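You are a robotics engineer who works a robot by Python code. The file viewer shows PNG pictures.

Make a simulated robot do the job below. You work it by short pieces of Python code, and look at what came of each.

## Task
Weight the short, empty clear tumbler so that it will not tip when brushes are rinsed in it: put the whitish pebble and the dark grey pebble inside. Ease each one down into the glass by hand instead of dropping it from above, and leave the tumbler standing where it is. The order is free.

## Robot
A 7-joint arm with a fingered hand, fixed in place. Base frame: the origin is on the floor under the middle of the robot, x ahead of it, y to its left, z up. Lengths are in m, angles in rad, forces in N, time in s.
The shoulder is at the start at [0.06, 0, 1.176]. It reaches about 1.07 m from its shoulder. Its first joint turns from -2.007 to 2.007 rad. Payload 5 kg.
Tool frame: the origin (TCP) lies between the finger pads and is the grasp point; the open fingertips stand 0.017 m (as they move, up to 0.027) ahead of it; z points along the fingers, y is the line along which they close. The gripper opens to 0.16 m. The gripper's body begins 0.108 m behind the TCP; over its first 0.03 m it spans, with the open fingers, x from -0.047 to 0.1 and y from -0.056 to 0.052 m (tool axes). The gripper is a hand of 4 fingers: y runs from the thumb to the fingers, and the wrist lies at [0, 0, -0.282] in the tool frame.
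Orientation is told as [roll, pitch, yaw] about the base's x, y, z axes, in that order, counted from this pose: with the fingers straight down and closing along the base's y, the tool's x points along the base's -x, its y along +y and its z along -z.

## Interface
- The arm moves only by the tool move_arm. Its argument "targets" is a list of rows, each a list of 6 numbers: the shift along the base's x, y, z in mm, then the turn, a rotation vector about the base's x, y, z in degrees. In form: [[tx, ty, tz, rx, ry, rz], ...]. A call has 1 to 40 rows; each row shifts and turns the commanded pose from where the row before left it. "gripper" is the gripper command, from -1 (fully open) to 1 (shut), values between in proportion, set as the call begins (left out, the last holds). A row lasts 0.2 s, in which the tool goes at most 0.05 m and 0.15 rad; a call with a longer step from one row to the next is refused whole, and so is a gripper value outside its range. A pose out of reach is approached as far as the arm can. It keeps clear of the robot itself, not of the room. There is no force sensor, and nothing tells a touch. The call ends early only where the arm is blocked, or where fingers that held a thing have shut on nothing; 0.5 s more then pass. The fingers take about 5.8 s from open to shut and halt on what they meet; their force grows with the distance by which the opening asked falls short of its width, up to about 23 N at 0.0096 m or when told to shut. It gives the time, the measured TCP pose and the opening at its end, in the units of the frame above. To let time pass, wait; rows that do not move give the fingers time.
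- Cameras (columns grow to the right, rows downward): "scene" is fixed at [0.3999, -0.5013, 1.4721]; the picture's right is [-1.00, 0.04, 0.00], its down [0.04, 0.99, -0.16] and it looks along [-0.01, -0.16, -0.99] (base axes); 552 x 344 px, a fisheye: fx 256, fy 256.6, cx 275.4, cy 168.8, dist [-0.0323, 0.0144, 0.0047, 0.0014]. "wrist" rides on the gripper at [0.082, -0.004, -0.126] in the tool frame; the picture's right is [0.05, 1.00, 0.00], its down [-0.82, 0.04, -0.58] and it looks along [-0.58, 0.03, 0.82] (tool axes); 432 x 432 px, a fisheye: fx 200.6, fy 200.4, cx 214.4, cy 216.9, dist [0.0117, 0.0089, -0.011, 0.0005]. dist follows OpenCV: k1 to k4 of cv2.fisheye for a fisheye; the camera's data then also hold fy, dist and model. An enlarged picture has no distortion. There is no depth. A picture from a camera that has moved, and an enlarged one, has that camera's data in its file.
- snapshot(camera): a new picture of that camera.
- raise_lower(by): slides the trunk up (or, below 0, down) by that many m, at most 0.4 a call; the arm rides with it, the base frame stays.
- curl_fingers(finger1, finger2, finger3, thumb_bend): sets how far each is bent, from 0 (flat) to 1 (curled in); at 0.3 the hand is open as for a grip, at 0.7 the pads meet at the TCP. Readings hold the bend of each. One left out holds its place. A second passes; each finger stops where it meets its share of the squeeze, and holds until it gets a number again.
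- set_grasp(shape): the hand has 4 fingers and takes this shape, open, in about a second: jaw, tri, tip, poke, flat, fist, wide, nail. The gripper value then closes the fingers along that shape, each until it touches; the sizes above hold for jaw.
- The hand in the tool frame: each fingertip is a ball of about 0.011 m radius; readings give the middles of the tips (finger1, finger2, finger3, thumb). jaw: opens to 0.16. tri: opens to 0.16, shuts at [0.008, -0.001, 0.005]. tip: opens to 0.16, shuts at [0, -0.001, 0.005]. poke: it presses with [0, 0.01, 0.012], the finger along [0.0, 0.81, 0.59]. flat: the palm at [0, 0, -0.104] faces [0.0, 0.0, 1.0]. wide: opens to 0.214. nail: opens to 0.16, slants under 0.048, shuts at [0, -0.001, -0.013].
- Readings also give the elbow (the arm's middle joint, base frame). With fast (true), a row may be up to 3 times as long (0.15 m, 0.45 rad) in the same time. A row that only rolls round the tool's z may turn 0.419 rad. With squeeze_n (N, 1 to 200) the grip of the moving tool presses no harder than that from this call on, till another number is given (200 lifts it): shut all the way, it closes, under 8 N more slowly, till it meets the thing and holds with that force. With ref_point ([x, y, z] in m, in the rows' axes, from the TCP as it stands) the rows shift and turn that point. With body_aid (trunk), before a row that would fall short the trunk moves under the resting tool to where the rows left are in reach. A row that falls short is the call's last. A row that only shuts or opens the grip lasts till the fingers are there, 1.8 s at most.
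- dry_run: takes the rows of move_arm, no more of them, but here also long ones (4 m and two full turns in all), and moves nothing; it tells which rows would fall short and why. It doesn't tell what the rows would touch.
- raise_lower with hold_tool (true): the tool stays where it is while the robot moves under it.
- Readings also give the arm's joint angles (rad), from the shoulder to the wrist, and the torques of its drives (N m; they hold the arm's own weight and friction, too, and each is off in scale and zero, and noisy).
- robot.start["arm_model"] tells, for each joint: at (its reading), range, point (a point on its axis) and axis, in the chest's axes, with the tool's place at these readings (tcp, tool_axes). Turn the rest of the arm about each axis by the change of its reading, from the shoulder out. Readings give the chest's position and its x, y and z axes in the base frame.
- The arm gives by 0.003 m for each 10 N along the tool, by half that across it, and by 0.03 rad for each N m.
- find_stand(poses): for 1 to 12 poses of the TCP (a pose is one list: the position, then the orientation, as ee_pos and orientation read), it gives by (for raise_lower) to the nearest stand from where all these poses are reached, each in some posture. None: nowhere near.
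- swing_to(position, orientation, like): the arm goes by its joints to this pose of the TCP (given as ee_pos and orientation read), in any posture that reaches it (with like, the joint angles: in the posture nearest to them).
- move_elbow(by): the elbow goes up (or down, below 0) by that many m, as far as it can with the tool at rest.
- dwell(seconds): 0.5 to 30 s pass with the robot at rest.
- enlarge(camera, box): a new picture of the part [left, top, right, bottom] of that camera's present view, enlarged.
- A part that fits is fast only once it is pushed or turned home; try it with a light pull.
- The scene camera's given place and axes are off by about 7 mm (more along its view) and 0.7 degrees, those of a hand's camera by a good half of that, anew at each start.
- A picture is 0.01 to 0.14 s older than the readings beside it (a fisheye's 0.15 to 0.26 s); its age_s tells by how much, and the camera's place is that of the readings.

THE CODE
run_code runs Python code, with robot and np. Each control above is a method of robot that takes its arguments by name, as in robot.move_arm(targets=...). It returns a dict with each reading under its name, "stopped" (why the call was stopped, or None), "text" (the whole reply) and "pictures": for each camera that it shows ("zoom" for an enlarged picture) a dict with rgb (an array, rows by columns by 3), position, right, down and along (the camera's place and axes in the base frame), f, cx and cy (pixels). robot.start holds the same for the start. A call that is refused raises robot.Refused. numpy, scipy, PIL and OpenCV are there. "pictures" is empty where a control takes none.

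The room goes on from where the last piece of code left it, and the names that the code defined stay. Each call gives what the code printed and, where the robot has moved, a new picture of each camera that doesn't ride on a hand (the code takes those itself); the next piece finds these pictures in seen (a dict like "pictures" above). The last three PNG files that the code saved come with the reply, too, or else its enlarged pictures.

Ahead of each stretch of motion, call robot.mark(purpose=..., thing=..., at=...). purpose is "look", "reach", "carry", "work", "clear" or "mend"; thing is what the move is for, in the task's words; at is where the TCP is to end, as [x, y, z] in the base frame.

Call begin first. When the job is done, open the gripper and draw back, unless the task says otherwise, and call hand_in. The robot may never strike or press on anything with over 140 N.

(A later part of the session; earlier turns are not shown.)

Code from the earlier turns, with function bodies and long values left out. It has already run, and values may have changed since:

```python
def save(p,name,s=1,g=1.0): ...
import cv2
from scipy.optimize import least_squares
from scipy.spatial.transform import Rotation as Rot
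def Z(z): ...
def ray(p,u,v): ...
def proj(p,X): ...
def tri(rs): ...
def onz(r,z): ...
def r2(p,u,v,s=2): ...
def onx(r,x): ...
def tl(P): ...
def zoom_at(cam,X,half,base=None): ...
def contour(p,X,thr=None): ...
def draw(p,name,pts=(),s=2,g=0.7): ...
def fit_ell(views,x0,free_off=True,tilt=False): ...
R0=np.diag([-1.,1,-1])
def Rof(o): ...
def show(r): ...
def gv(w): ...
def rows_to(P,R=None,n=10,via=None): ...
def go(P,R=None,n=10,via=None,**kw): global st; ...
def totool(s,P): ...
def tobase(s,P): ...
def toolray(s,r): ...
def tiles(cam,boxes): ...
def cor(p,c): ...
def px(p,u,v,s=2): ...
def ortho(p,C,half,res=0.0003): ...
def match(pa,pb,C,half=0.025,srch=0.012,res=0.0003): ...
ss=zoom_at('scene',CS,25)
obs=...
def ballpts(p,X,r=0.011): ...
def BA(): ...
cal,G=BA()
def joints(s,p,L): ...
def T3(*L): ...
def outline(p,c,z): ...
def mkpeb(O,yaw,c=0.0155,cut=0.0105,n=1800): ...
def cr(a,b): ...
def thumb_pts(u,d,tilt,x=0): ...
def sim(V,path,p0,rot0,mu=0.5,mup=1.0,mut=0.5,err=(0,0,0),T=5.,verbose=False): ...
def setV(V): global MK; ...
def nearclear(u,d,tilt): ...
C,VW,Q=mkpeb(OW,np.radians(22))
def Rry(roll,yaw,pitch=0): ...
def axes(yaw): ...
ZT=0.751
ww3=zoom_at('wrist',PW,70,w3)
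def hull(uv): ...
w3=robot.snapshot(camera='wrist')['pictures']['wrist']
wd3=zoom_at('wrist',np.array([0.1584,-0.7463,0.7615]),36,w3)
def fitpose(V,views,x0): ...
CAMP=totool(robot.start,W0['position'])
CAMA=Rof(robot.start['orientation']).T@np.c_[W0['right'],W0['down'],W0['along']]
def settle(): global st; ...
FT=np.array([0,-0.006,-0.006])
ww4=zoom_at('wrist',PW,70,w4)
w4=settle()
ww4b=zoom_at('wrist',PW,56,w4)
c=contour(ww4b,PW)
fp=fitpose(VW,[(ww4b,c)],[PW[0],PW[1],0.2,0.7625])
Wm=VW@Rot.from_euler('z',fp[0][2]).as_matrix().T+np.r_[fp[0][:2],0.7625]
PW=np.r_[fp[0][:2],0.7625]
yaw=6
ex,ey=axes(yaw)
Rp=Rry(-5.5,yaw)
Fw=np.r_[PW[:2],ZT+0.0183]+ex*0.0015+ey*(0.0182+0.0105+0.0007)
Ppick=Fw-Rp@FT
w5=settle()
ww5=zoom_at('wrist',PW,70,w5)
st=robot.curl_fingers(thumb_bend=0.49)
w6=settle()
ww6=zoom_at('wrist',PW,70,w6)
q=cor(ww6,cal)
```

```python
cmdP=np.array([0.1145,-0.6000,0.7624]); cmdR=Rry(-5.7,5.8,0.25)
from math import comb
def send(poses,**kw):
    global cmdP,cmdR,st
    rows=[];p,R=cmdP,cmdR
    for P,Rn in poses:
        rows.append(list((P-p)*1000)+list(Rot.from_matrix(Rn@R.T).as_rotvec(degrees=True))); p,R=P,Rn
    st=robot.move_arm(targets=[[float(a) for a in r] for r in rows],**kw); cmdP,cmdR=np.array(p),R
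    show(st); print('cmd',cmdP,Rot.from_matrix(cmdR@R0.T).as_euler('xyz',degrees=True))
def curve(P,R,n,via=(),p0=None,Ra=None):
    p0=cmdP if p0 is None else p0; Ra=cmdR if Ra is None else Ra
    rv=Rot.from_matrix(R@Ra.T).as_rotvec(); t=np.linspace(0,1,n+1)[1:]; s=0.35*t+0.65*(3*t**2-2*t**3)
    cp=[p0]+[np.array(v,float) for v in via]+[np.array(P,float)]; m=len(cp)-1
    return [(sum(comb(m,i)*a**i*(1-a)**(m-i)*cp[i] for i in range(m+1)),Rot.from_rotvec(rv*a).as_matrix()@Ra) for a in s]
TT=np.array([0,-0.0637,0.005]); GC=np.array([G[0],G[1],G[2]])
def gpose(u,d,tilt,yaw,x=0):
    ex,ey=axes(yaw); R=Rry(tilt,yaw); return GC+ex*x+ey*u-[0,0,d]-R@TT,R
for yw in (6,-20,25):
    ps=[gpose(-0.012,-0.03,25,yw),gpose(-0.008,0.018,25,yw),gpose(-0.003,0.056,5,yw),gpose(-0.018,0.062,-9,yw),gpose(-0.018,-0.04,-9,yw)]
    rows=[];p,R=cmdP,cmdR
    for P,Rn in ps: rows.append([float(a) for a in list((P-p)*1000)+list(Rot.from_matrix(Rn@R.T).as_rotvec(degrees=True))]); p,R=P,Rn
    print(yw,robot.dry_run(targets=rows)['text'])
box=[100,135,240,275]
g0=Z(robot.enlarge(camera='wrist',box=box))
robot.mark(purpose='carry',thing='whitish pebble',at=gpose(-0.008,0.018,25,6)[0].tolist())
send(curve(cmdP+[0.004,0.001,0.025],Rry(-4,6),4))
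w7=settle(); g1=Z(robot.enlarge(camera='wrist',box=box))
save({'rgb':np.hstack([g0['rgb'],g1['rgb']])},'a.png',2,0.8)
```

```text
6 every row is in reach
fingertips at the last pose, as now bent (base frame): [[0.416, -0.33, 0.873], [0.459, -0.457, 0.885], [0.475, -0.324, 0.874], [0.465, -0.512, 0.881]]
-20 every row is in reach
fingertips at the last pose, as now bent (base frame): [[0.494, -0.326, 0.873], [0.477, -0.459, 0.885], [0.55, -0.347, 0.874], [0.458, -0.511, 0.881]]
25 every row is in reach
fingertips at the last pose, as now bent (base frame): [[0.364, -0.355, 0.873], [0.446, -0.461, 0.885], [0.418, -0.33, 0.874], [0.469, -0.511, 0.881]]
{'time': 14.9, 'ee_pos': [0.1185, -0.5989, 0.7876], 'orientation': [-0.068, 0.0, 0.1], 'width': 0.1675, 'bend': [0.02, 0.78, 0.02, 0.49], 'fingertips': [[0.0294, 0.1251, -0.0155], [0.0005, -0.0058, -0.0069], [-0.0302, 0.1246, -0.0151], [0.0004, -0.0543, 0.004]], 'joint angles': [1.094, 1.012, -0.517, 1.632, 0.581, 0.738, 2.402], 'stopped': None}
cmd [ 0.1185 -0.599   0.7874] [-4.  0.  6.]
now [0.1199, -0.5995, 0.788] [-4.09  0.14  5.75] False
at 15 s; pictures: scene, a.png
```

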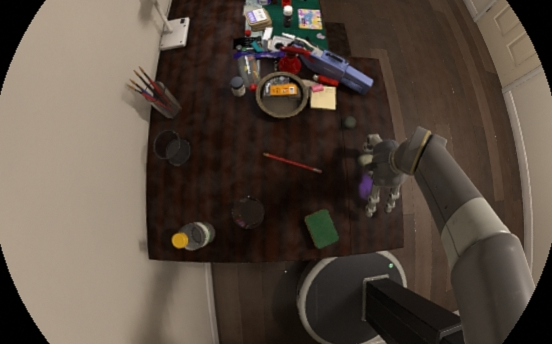

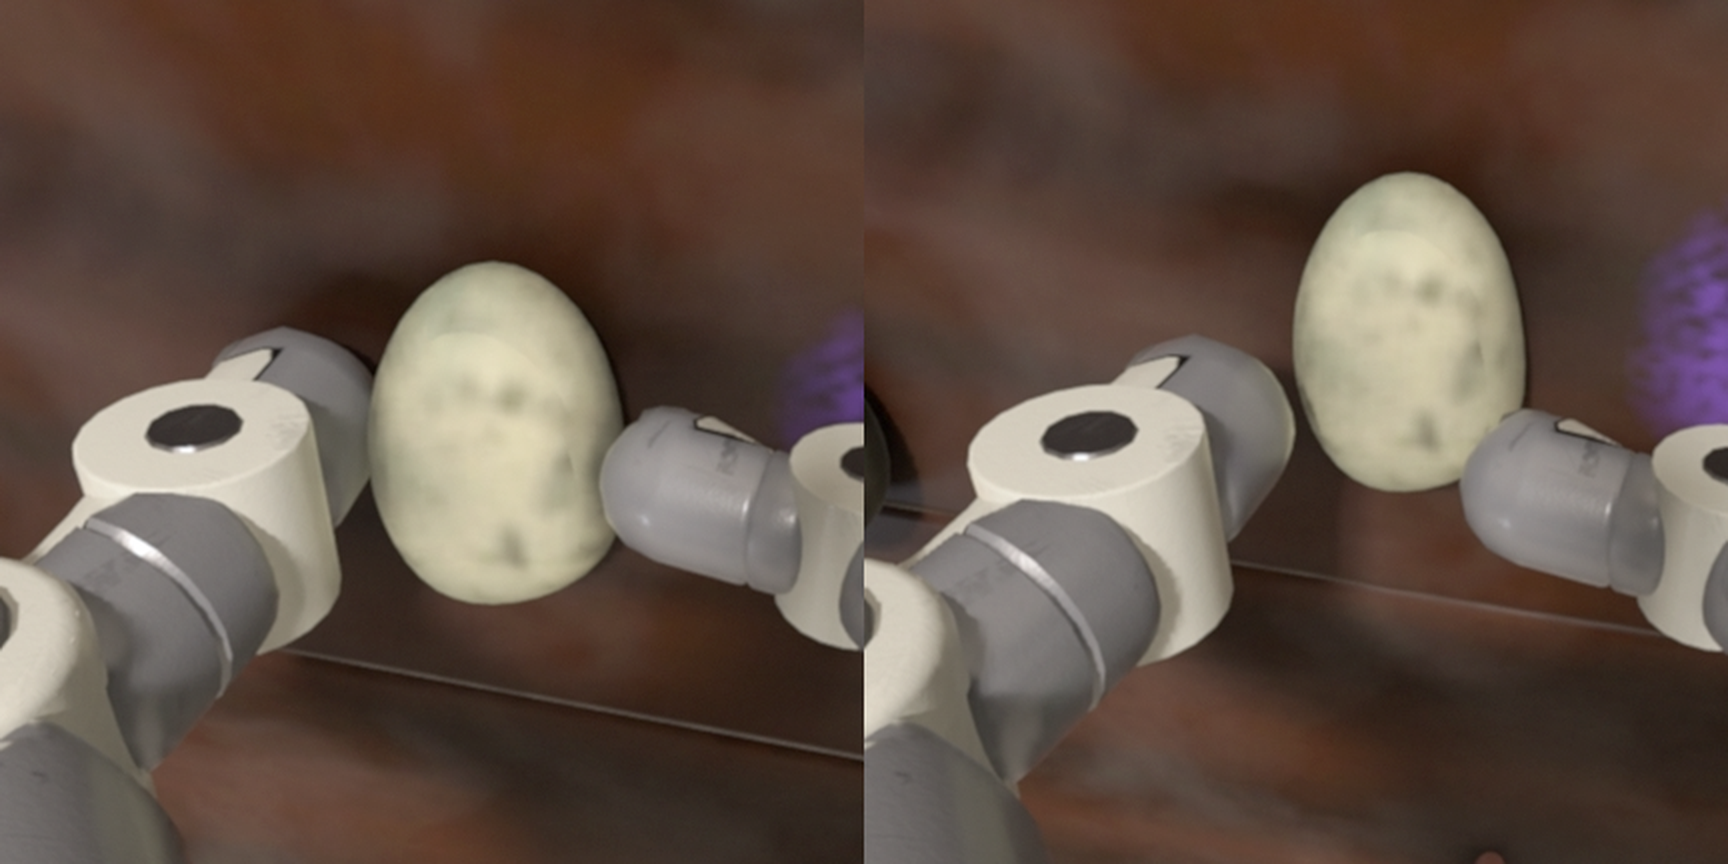

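```python
def repose(p,P,R):
    q=dict(p); q['position']=P+R@CAMP; q['right'],q['down'],q['along']=(R@CAMA).T; return q
print(CAMP,CAMA)
w7=settle()
PW7=onz(r2(cor(g1,cal),1408-864,332),0.7625)
ww7=zoom_at('wrist',PW7,56,w7); CS2=onz(ray(cor(ss,cal),*obs['stain'][0][1:]),ZT); ws7=zoom_at('wrist',CS2,60,w7)
for p in (w3,w4,ws7):
    m=match(cor(ss,cal),cor(p,cal),CS2,half=0.02,srch=0.006); obs['stain'].append((p,m[1],m[2]))
obs['eraser']+= [px(ww3,412,643),px(ww4,566,832)]
obs['n1'].append(px(wd3,414,731)); obs['n1b'].append(px(wd3,478,736))
cal,G=BA()
c7=contour(ww7,PW7); c5=contour(ww5,PW)
draw(ww7,'a.png',[c7[::4]]); draw(ww5,'b.png',[c5[::4]])
sw7=zoom_at('scene',PW7,25); draw(sw7,'c.png')
```

```text
[ 0.0819 -0.0035 -0.1244] [[ 0.0497 -0.8141 -0.5785]
 [ 0.9988  0.0404  0.029 ]
 [-0.0003 -0.5792  0.8152]]
now [0.1199, -0.5995, 0.788] [-4.09  0.14  5.75] False
match 0.9076549 [-0.0009  0.0006]
match 0.91404766 [-0.0015  0.0012]
match 0.81366706 [-0.0003  0.0012]
rms 0.557436333371533 
cal [ 0.0016  0.0016  0.001   0.0064  0.0054  0.0059 -0.0016  0.0006 -0.0017
 -0.001   0.0052 -0.0019] 
    [0.002  0.002  0.0012 0.0028 0.0031 0.0021 0.0005 0.0006 0.0007 0.0008
 0.0011 0.0021] 
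glass [ 0.4629 -0.4977  0.8421  0.0399  0.761   0.0324  0.7501] [0.0008 0.0007 0.0009 0.0002 0.0009 0.0002 0.0009]
at 15 s; pictures: a.png, b.png, c.png
```

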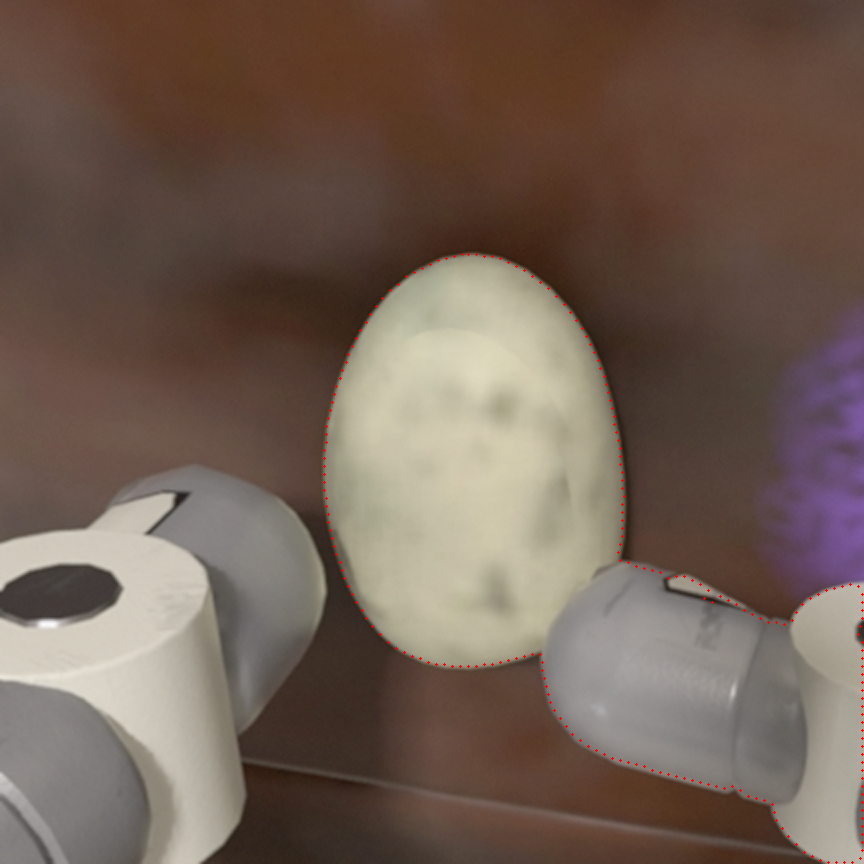

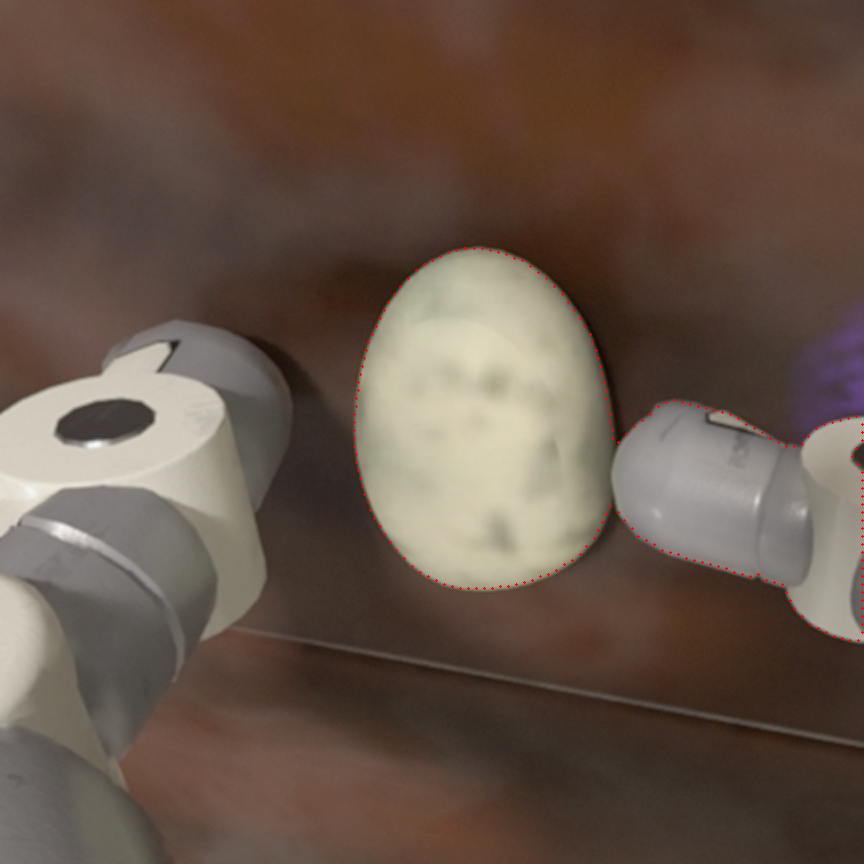

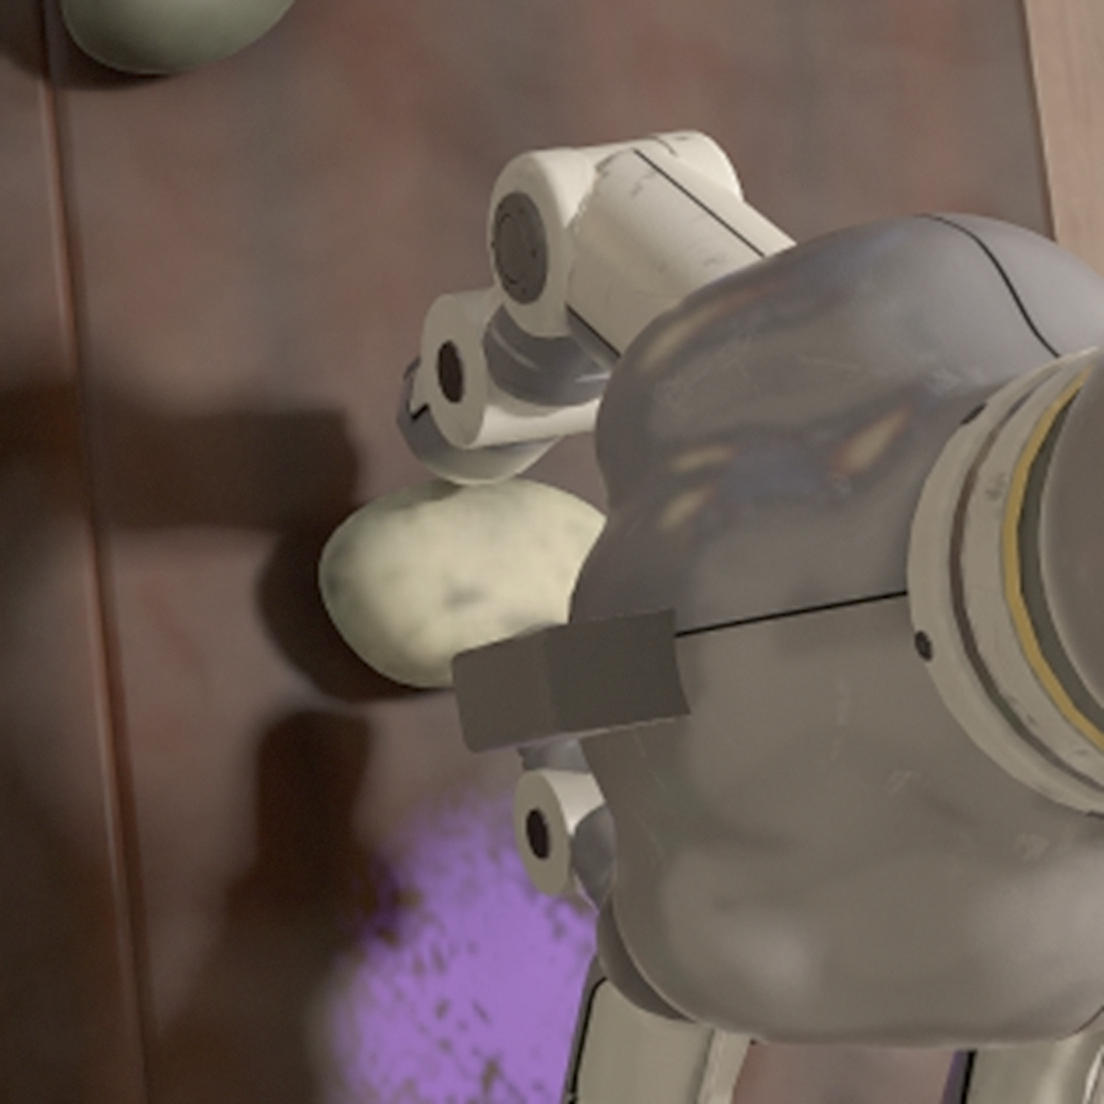

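```python
def shift(a,b,u,v,h=12,s=10):
    A=cv2.resize(a['rgb'][v-h:v+h,u-h:u+h].mean(2).astype(np.float32),None,fx=8,fy=8,interpolation=cv2.INTER_CUBIC)
    B=cv2.resize(b['rgb'][v-h-s:v+h+s,u-h-3*s:u+h+3*s].mean(2).astype(np.float32),None,fx=8,fy=8,interpolation=cv2.INTER_CUBIC)
    m=cv2.matchTemplate(B,A,cv2.TM_CCOEFF_NORMED); i,j=np.unravel_index(m.argmax(),m.shape); return np.array([j/8-3*s,i/8-s])
def wtool(w): return cor(repose(w,np.zeros(3),np.eye(3)),cal)
def track(w):
    o={}
    for nm,u,v,x,h in (('tpip',74,242,0.015,14),('tdip',106,202,0.0135,9),('fdip',244,207,0.012,9),('fpip',295,241,0.013,11)):
        d=shift(w5,w,u,v,h); o[nm]=onx(ray(wtool(w),u+d[0],v+d[1]),x)[1:]
    return o
for n,w in (('0.40',w5),('loaded',w6),('0.49',w7)): print(n,track(w))
save({'rgb':np.vstack([w['rgb'][160:300,40:330] for w in (w5,w6,w7)])},'a.png',3,0.8)
```

```text
0.40 {'tpip': array([-0.077 , -0.0602]), 'tdip': array([-0.0767, -0.0168]), 'fdip': array([ 0.0188, -0.0143]), 'fpip': array([ 0.0438, -0.0484])}
loaded {'tpip': array([-0.0739, -0.0579]), 'tdip': array([-0.0651, -0.0155]), 'fdip': array([ 0.0188, -0.0143]), 'fpip': array([ 0.0438, -0.0484])}
0.49 {'tpip': array([-0.074, -0.058]), 'tdip': array([-0.0609, -0.0166]), 'fdip': array([ 0.0186, -0.0145]), 'fpip': array([ 0.0438, -0.0484])}
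at 15 s; pictures: a.png
```

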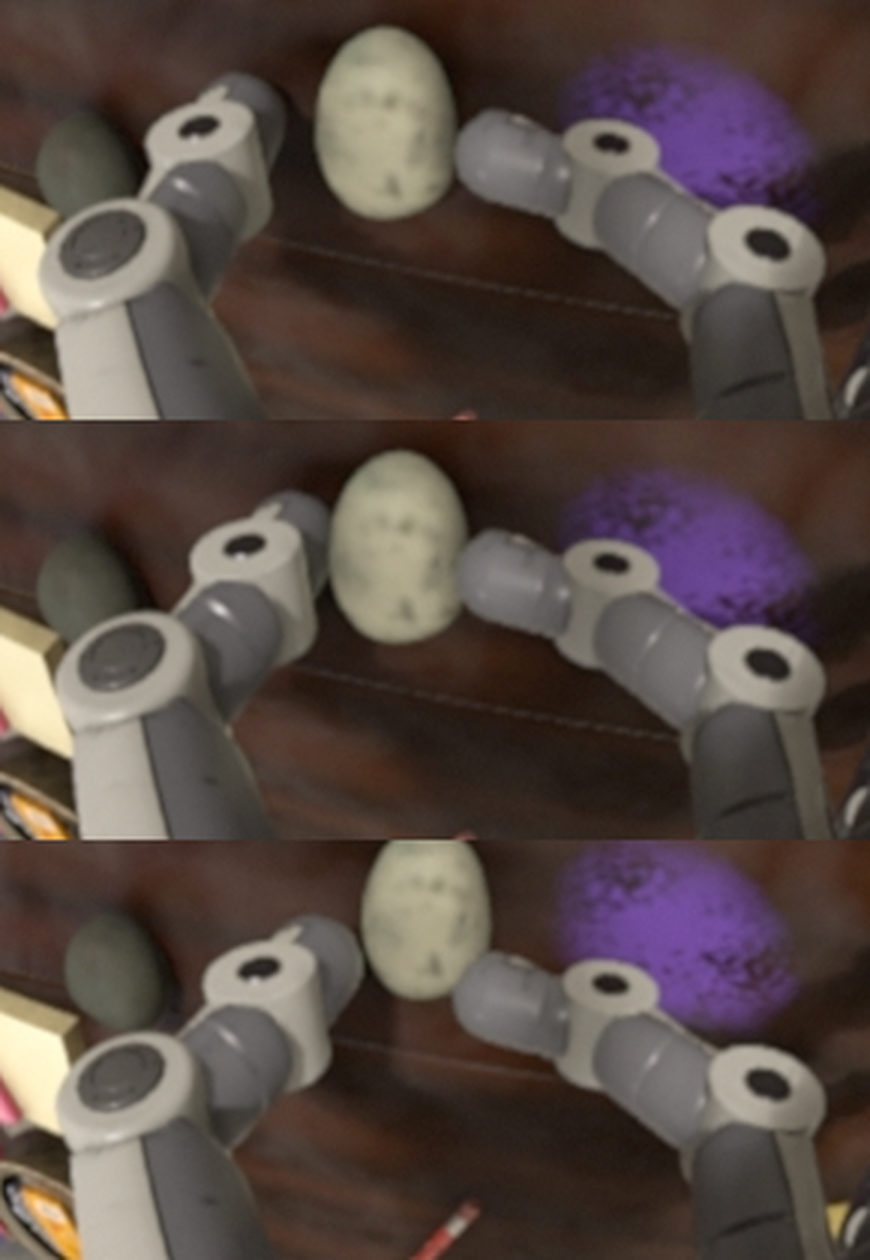

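```python
ZT=0.750; GC=np.array([G[0],G[1],G[2]])
q7=repose(ww7,cmdP,cmdR)
k=(c7[:,0]<265)|(c7[:,1]<275)
def fitpart(V,p,c,x0):
    q=cor(p,cal)
    def res(x):
        h=cv2.convexHull(proj(q,V@Rot.from_euler('z',x[2]).as_matrix().T+[x[0],x[1],x0[3]]).astype(np.float32))
        return np.array([cv2.pointPolygonTest(h,(float(u),float(v)),True) for u,v in c[::3]])
    s=least_squares(lambda d:res(np.array(x0[:3])+(d-1)*[.01,.01,.3]),np.ones(3),diff_step=1e-2,loss='soft_l1'); x=np.array(x0[:3])+(s.x-1)*[.01,.01,.3]; return x,np.degrees(x[2]),s.fun.mean(),s.fun.std()
fp=fitpart(VW,q7,c7[k],[PW7[0],PW7[1],0.1,0.762]); print(fp, fitpart(VW,ww7,c7[k],[PW7[0],PW7[1],0.1,0.762]))
PW=np.r_[fp[0][:2],0.762]; Wm=VW@Rot.from_euler('z',fp[0][2]).as_matrix().T+PW
FT=np.array([0,-0.006,-0.0064]); yaw=float(np.clip(fp[1]+1,2,10)); ex,ey=axes(yaw); Rp=Rry(-11.5,yaw)
Fw=np.r_[PW[:2],ZT+0.0125]+ex*0.0015+ey*(0.0182+0.0105)
Ppick=Fw-Rp@FT; print(Ppick,Ppick+Rp@[0,-0.0635,0.0042])
robot.mark(purpose='mend',thing='whitish pebble',at=Ppick.tolist())
st=robot.curl_fingers(finger1=0.82,finger3=0.82,thumb_bend=0.42); show(st)
w8=settle(); save(w8,'a.png',2,0.7)
```

```text
(array([ 0.1174, -0.6297,  0.0629]), np.float64(3.6043200076642847), np.float64(-1.1386810354267407), np.float64(0.9413650156789618)) (array([ 0.1189, -0.6304,  0.0539]), np.float64(3.087862410244578), np.float64(-1.367967087333044), np.float64(1.162345621400214))
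[ 0.1162 -0.5964  0.755 ] [ 0.1213 -0.6592  0.7636]
{'time': 16.2, 'ee_pos': [0.1184, -0.5992, 0.7872], 'orientation': [-0.069, -0.001, 0.1], 'width': 0.1656, 'bend': [0.13, 0.78, 0.13, 0.46], 'fingertips': [[0.0301, 0.1122, -0.0053], [0.0005, -0.0058, -0.0069], [-0.03, 0.1121, -0.0063], [-0.0002, -0.0658, 0.0031]], 'joint angles': [1.094, 1.014, -0.517, 1.632, 0.581, 0.738, 2.402], 'stopped': None}
now [0.1199, -0.5997, 0.7876] [-4.07  0.14  5.76] False
at 16 s; pictures: scene, a.png
```

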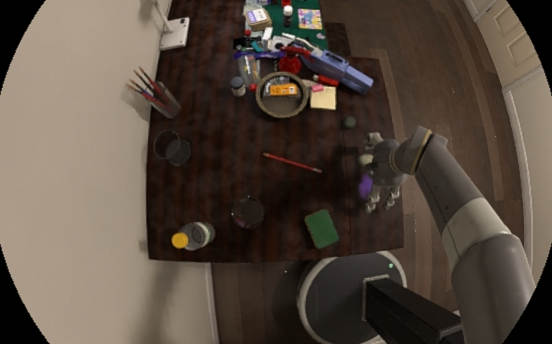

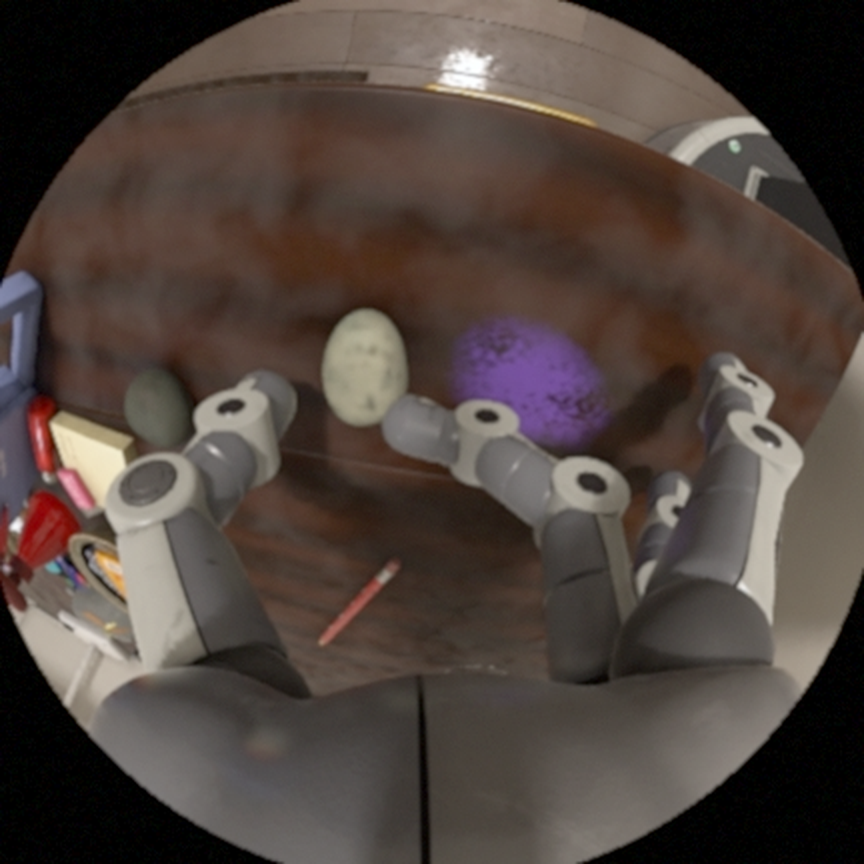

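```python
send(curve(Ppick+ey*0.001+[0,0,0.028],Rp,22),squeeze_n=10)
w8=settle(); save(w8,'a.png',2,0.7)
```

```text
{'time': 21.1, 'ee_pos': [0.1172, -0.5937, 0.7816], 'orientation': [-0.201, -0.004, 0.079], 'width': 0.0745, 'bend': [0.68, 0.78, 0.68, 0.44], 'fingertips': [[0.0305, 0.014, 0.0091], [0.0005, -0.0058, -0.0069], [-0.0302, 0.0144, 0.0092], [0.0002, -0.0703, 0.0035]], 'joint angles': [1.168, 0.935, -0.387, 1.777, 0.752, 0.447, 2.351], 'stopped': None}
cmd [ 0.1161 -0.5954  0.783 ] [-11.5      0.       4.6043]
now [0.1174, -0.5938, 0.7821] [-11.53  -0.06   4.48] False
at 21 s; pictures: scene, a.png
```

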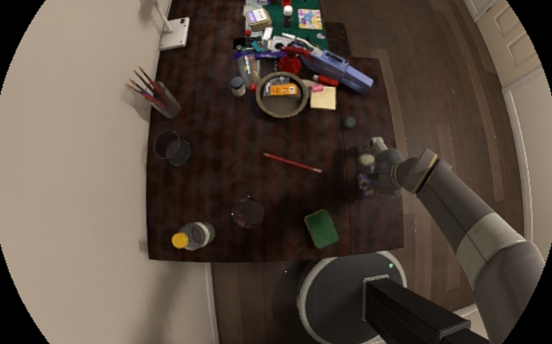

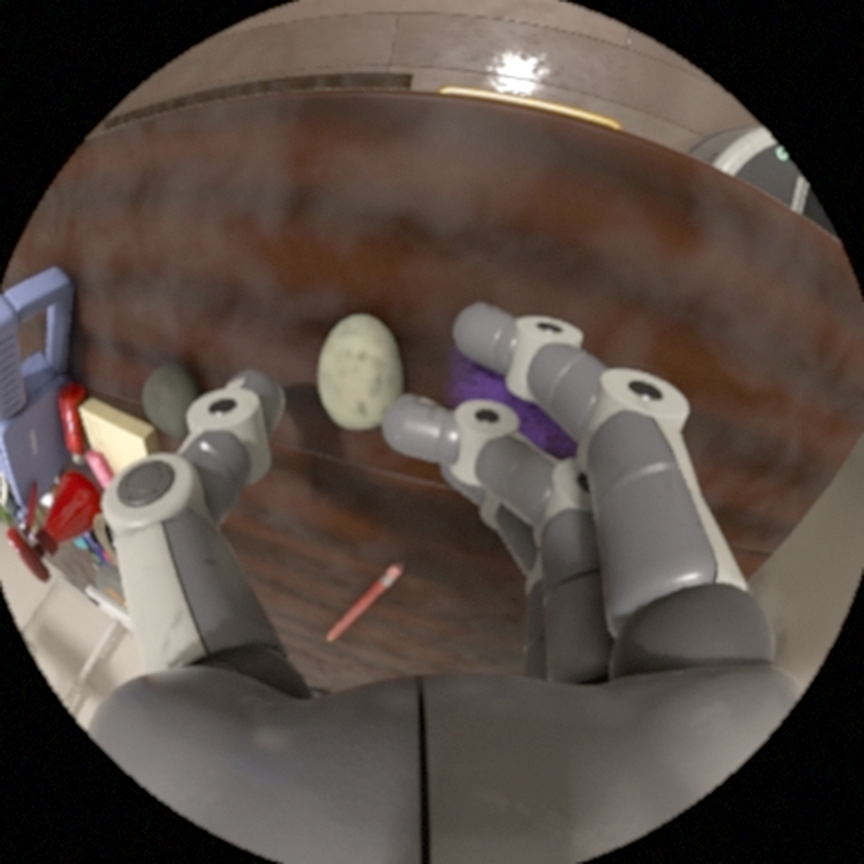

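```python
ww8=zoom_at('wrist',PW,56,w8); c8=contour(ww8,PW); hp=cv2.convexHull(proj(cor(ww8,cal),Wm).astype(np.float32))
k=np.array([abs(cv2.pointPolygonTest(hp,(float(u),float(v)),True))<12 for u,v in c8])
fp=fitpart(VW,ww8,c8[k],[PW[0],PW[1],0.06,0.762]); print(fp)
PW=np.r_[fp[0][:2],0.762]; Wm=VW@Rot.from_euler('z',fp[0][2]).as_matrix().T+PW
Fw=np.r_[PW[:2],ZT+0.0125]+ex*0.0015+ey*(0.0182+0.0105+0.0003)
off=np.array(st['ee_pos'])-cmdP; print(off)
Ppick=Fw-Rp@FT-off*[1,1,0.7]; print(Ppick)
send(curve(Ppick,Rp,10))
w9=settle(); g2=Z(robot.enlarge(camera='wrist',box=box)); draw(g2,'a.png',[hull(proj(cor(g2,cal),Wm))]); save(w9,'b.png',2,0.7); print(st['joint torques'])
```

```text
(array([ 0.118 , -0.6289,  0.0511]), np.float64(2.9255508520990166), np.float64(-1.0485424077826844), np.float64(1.0245798820835654))
[ 0.0013  0.0016 -0.0009]
[ 0.1155 -0.5968  0.7557]
{'time': 23.6, 'ee_pos': [0.117, -0.5962, 0.7553], 'orientation': [-0.201, -0.004, 0.078], 'width': 0.0563, 'bend': [0.79, 0.78, 0.78, 0.44], 'fingertips': [[0.03, -0.0081, -0.0066], [0.0001, -0.0045, -0.0069], [-0.0302, -0.0069, -0.0043], [-0.0003, -0.0716, 0.0051]], 'joint angles': [1.197, 0.991, -0.353, 1.745, 0.794, 0.408, 2.328], 'stopped': None}
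cmd [ 0.1155 -0.5968  0.7557] [-11.5      0.       4.6043]
now [0.1176, -0.5973, 0.7552] [-11.48  -0.16   4.59] False
[0.48, -26.58, -4.84, -6.32, 0.36, -0.34, 0.21]
at 24 s; pictures: scene, a.png, b.png
```

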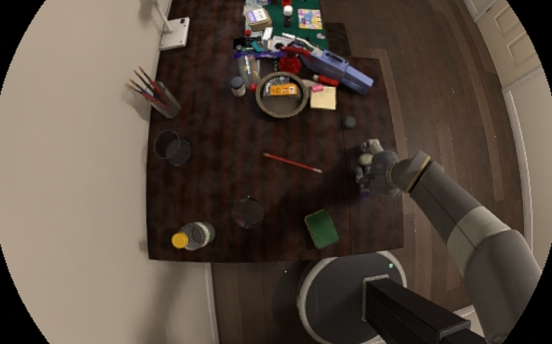

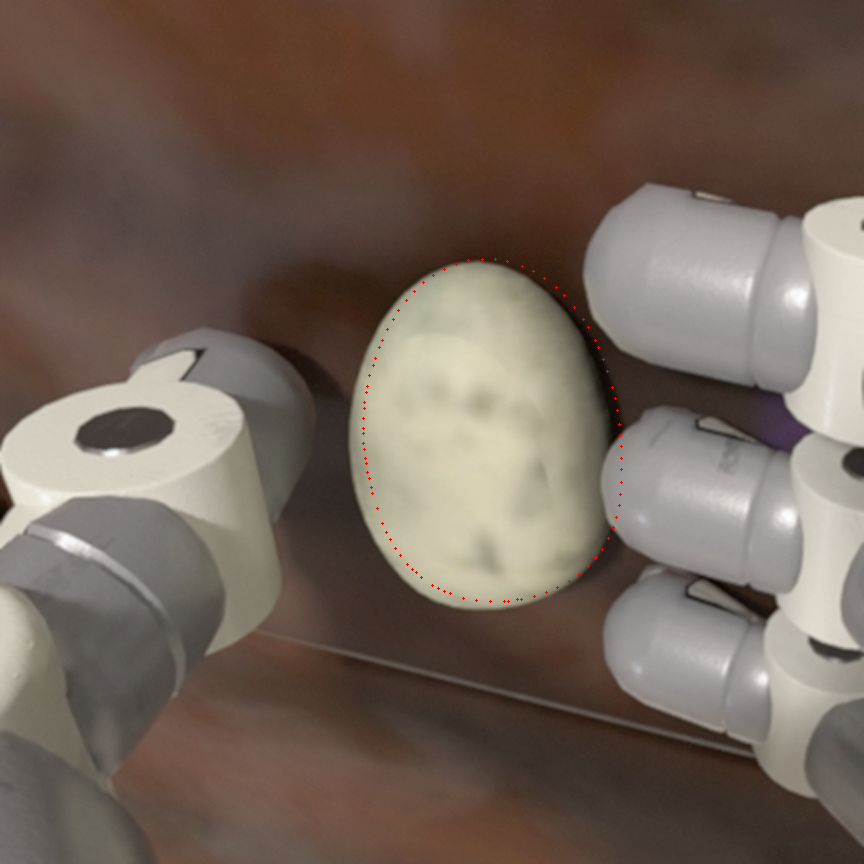

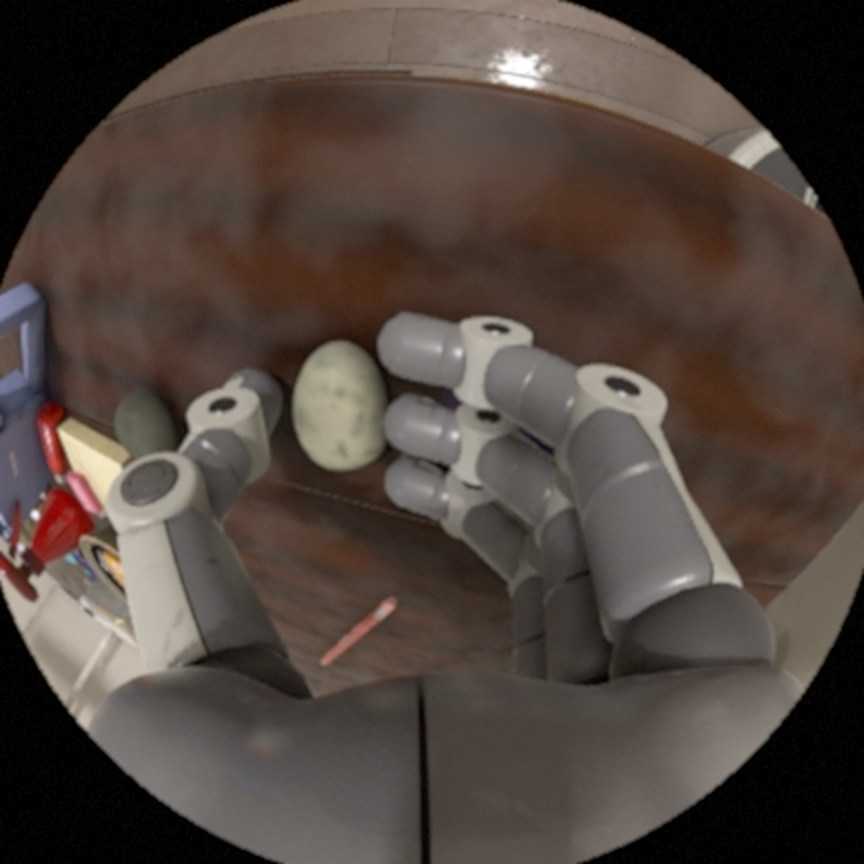

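```python
st=robot.curl_fingers(finger2=0.81,thumb_bend=0.54); show(st)
g3=Z(robot.enlarge(camera='wrist',box=box))
st=robot.dwell(seconds=0.7); show(st); print(st['joint torques'])
w10=settle(); g4=Z(robot.enlarge(camera='wrist',box=box)); print(track(w10))
save({'rgb':np.hstack([g3['rgb'],g4['rgb']])},'a.png',2,0.8)
```

```text
{'time': 24.7, 'ee_pos': [0.1173, -0.5974, 0.7561], 'orientation': [-0.203, -0.004, 0.078], 'width': 0.0427, 'bend': [0.82, 0.78, 0.81, 0.48], 'fingertips': [[0.0307, -0.0115, -0.0131], [0.0004, -0.0051, -0.0074], [-0.0296, -0.0113, -0.0108], [-0.0002, -0.0567, 0.0061]], 'joint angles': [1.197, 0.991, -0.354, 1.744, 0.794, 0.408, 2.33], 'stopped': None}
{'time': 25.4, 'ee_pos': [0.1173, -0.5972, 0.756], 'orientation': [-0.203, -0.004, 0.078], 'width': 0.0424, 'bend': [0.82, 0.78, 0.81, 0.48], 'fingertips': [[0.0296, -0.0121, -0.0134], [0.0004, -0.0051, -0.0074], [-0.0297, -0.0107, -0.0121], [-0.0002, -0.0567, 0.0061]], 'joint angles': [1.197, 0.991, -0.353, 1.745, 0.794, 0.408, 2.328], 'stopped': None}
[0.84, -25.32, -4.18, -4.97, 0.26, -0.03, 0.15]
now [0.1154, -0.5984, 0.7553] [-11.61  -0.18   4.43] False
{'tpip': array([-0.0732, -0.0574]), 'tdip': array([-0.0621, -0.0156]), 'fdip': array([ 0.001 , -0.0069]), 'fpip': array([ 0.0375, -0.0495])}
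at 25 s; pictures: scene, a.png
```

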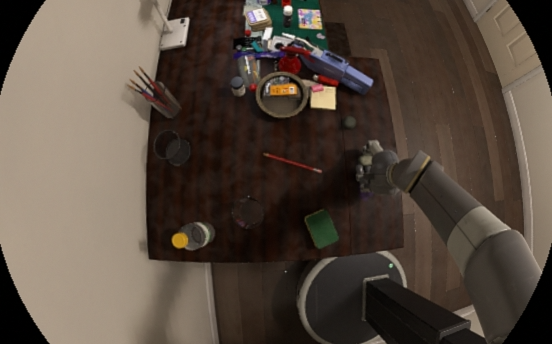

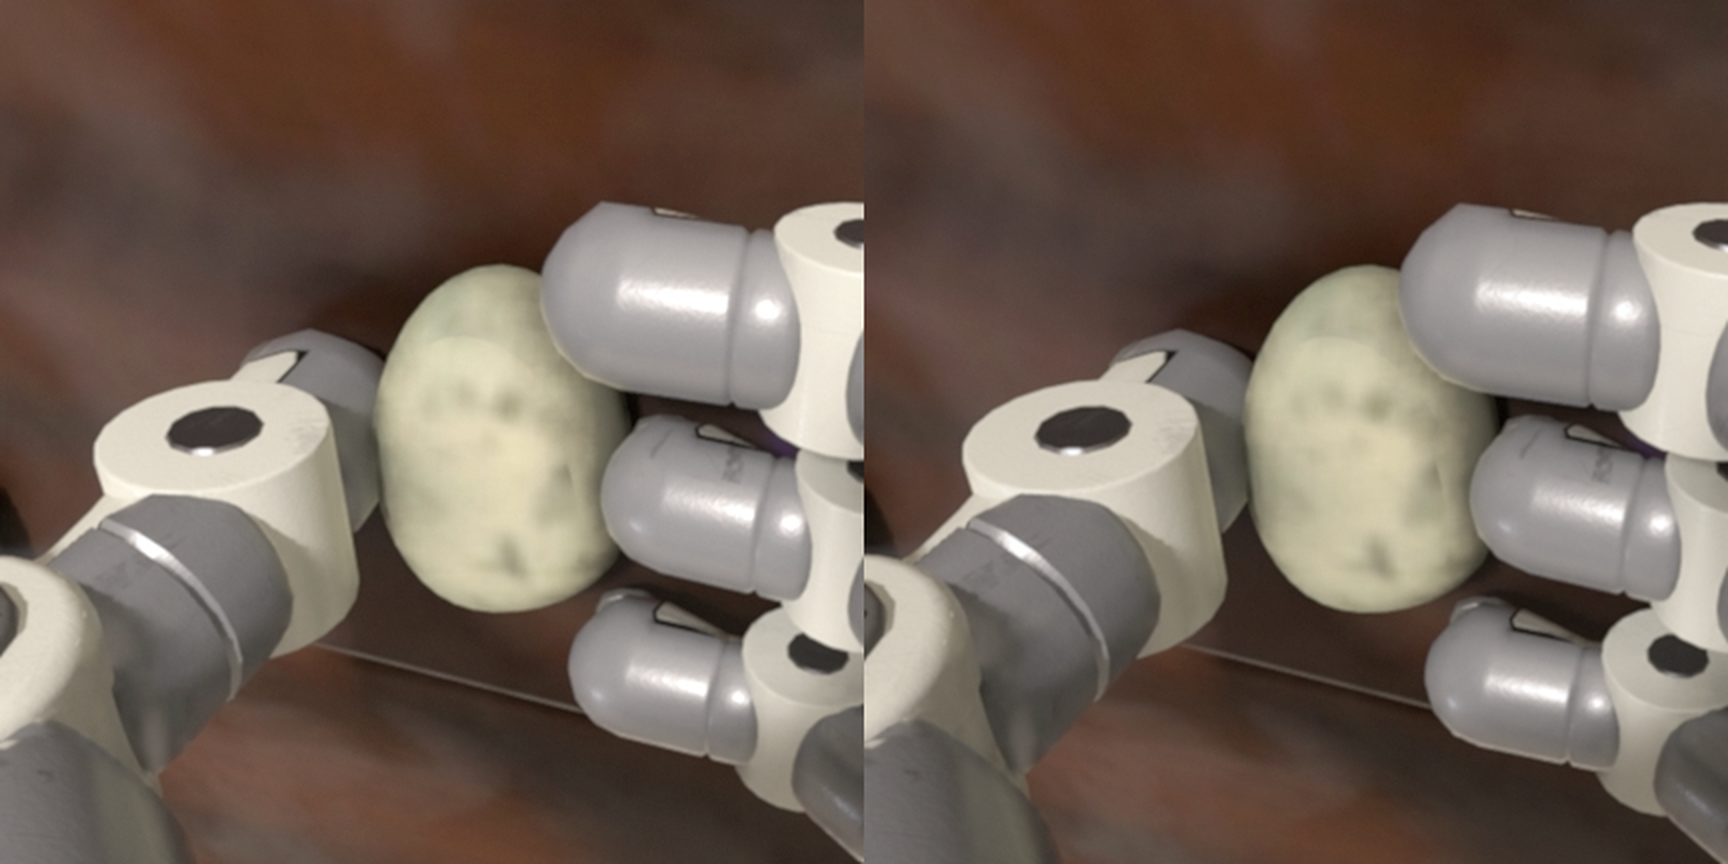

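```python
robot.mark(purpose='carry',thing='whitish pebble',at=gpose(-0.008,0.018,25,6)[0].tolist())
send(curve(cmdP+[0.004,0.001,0.03],Rry(-9,5),5))
w11=settle(); g5=Z(robot.enlarge(camera='wrist',box=box))
save({'rgb':np.hstack([g4['rgb'],g5['rgb']])},'a.png',2,0.8)
```

```text
{'time': 26.8, 'ee_pos': [0.1209, -0.5958, 0.7862], 'orientation': [-0.155, -0.004, 0.083], 'width': 0.0412, 'bend': [0.82, 0.78, 0.81, 0.51], 'fingertips': [[0.0296, -0.0121, -0.0134], [0.0001, -0.0045, -0.0077], [-0.0297, -0.0107, -0.0121], [0.0002, -0.0564, 0.0055]], 'joint angles': [1.127, 0.962, -0.447, 1.73, 0.693, 0.555, 2.374], 'stopped': None}
cmd [ 0.1195 -0.5958  0.7857] [-9.  0.  5.]
now [0.119, -0.5963, 0.7853] [-8.85 -0.17  4.97] False
at 27 s; pictures: scene, a.png
```

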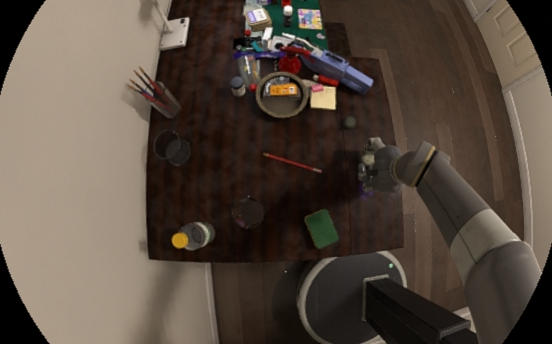

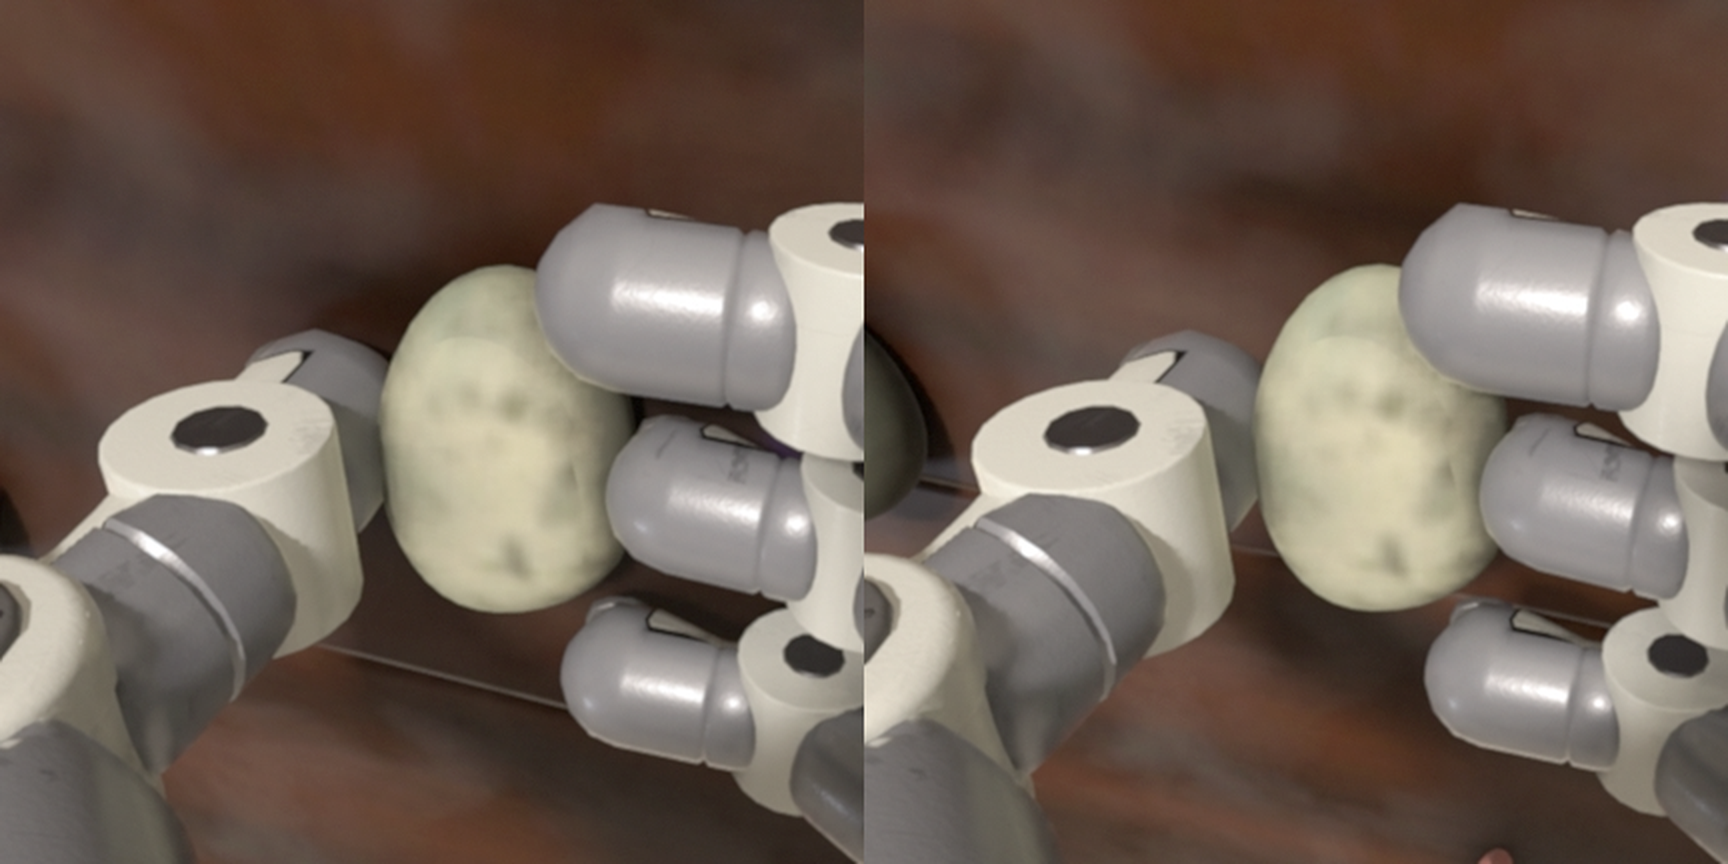

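```python
TT=np.array([0,-0.056,0.005])
P,R=gpose(-0.009,-0.024,22,6)
send(curve(P,R,16,via=[cmdP+[0.03,0.01,0.12],P+[-0.06,-0.015,0.06]]))
w12=settle(); gb=[90,125,270,305]; g6=Z(robot.enlarge(camera='wrist',box=gb))
def circle(z,r,C=None,n=90):
    C=GC if C is None else C; t=np.linspace(0,2*np.pi,n); return np.c_[C[0]+r*np.cos(t),C[1]+r*np.sin(t),np.full(n,z)]
def gl(p): q=cor(p,cal); return [proj(q,circle(GC[2],0.0399)),proj(q,circle(GC[2]-0.081,0.0324))]
draw(g6,'a.png',gl(g6)); sg=Z(robot.enlarge(camera='scene',box=[205,165,290,250])); draw(sg,'b.png',gl(sg))
```

```text
{'time': 30.4, 'ee_pos': [0.461, -0.4575, 0.8902], 'orientation': [0.383, -0.003, 0.104], 'width': 0.041, 'bend': [0.82, 0.78, 0.81, 0.51], 'fingertips': [[0.0296, -0.0121, -0.0134], [0.0001, -0.0045, -0.0077], [-0.0297, -0.0107, -0.0121], [-0.0007, -0.0549, 0.0061]], 'joint angles': [0.66, 1.087, -0.527, 1.157, 0.129, 1.682, 2.838], 'stopped': None}
cmd [ 0.4586 -0.4569  0.8917] [22.  0.  6.]
now [0.4593, -0.4582, 0.8895] [21.94 -0.16  6.18] False
at 30 s; pictures: scene, a.png, b.png
```

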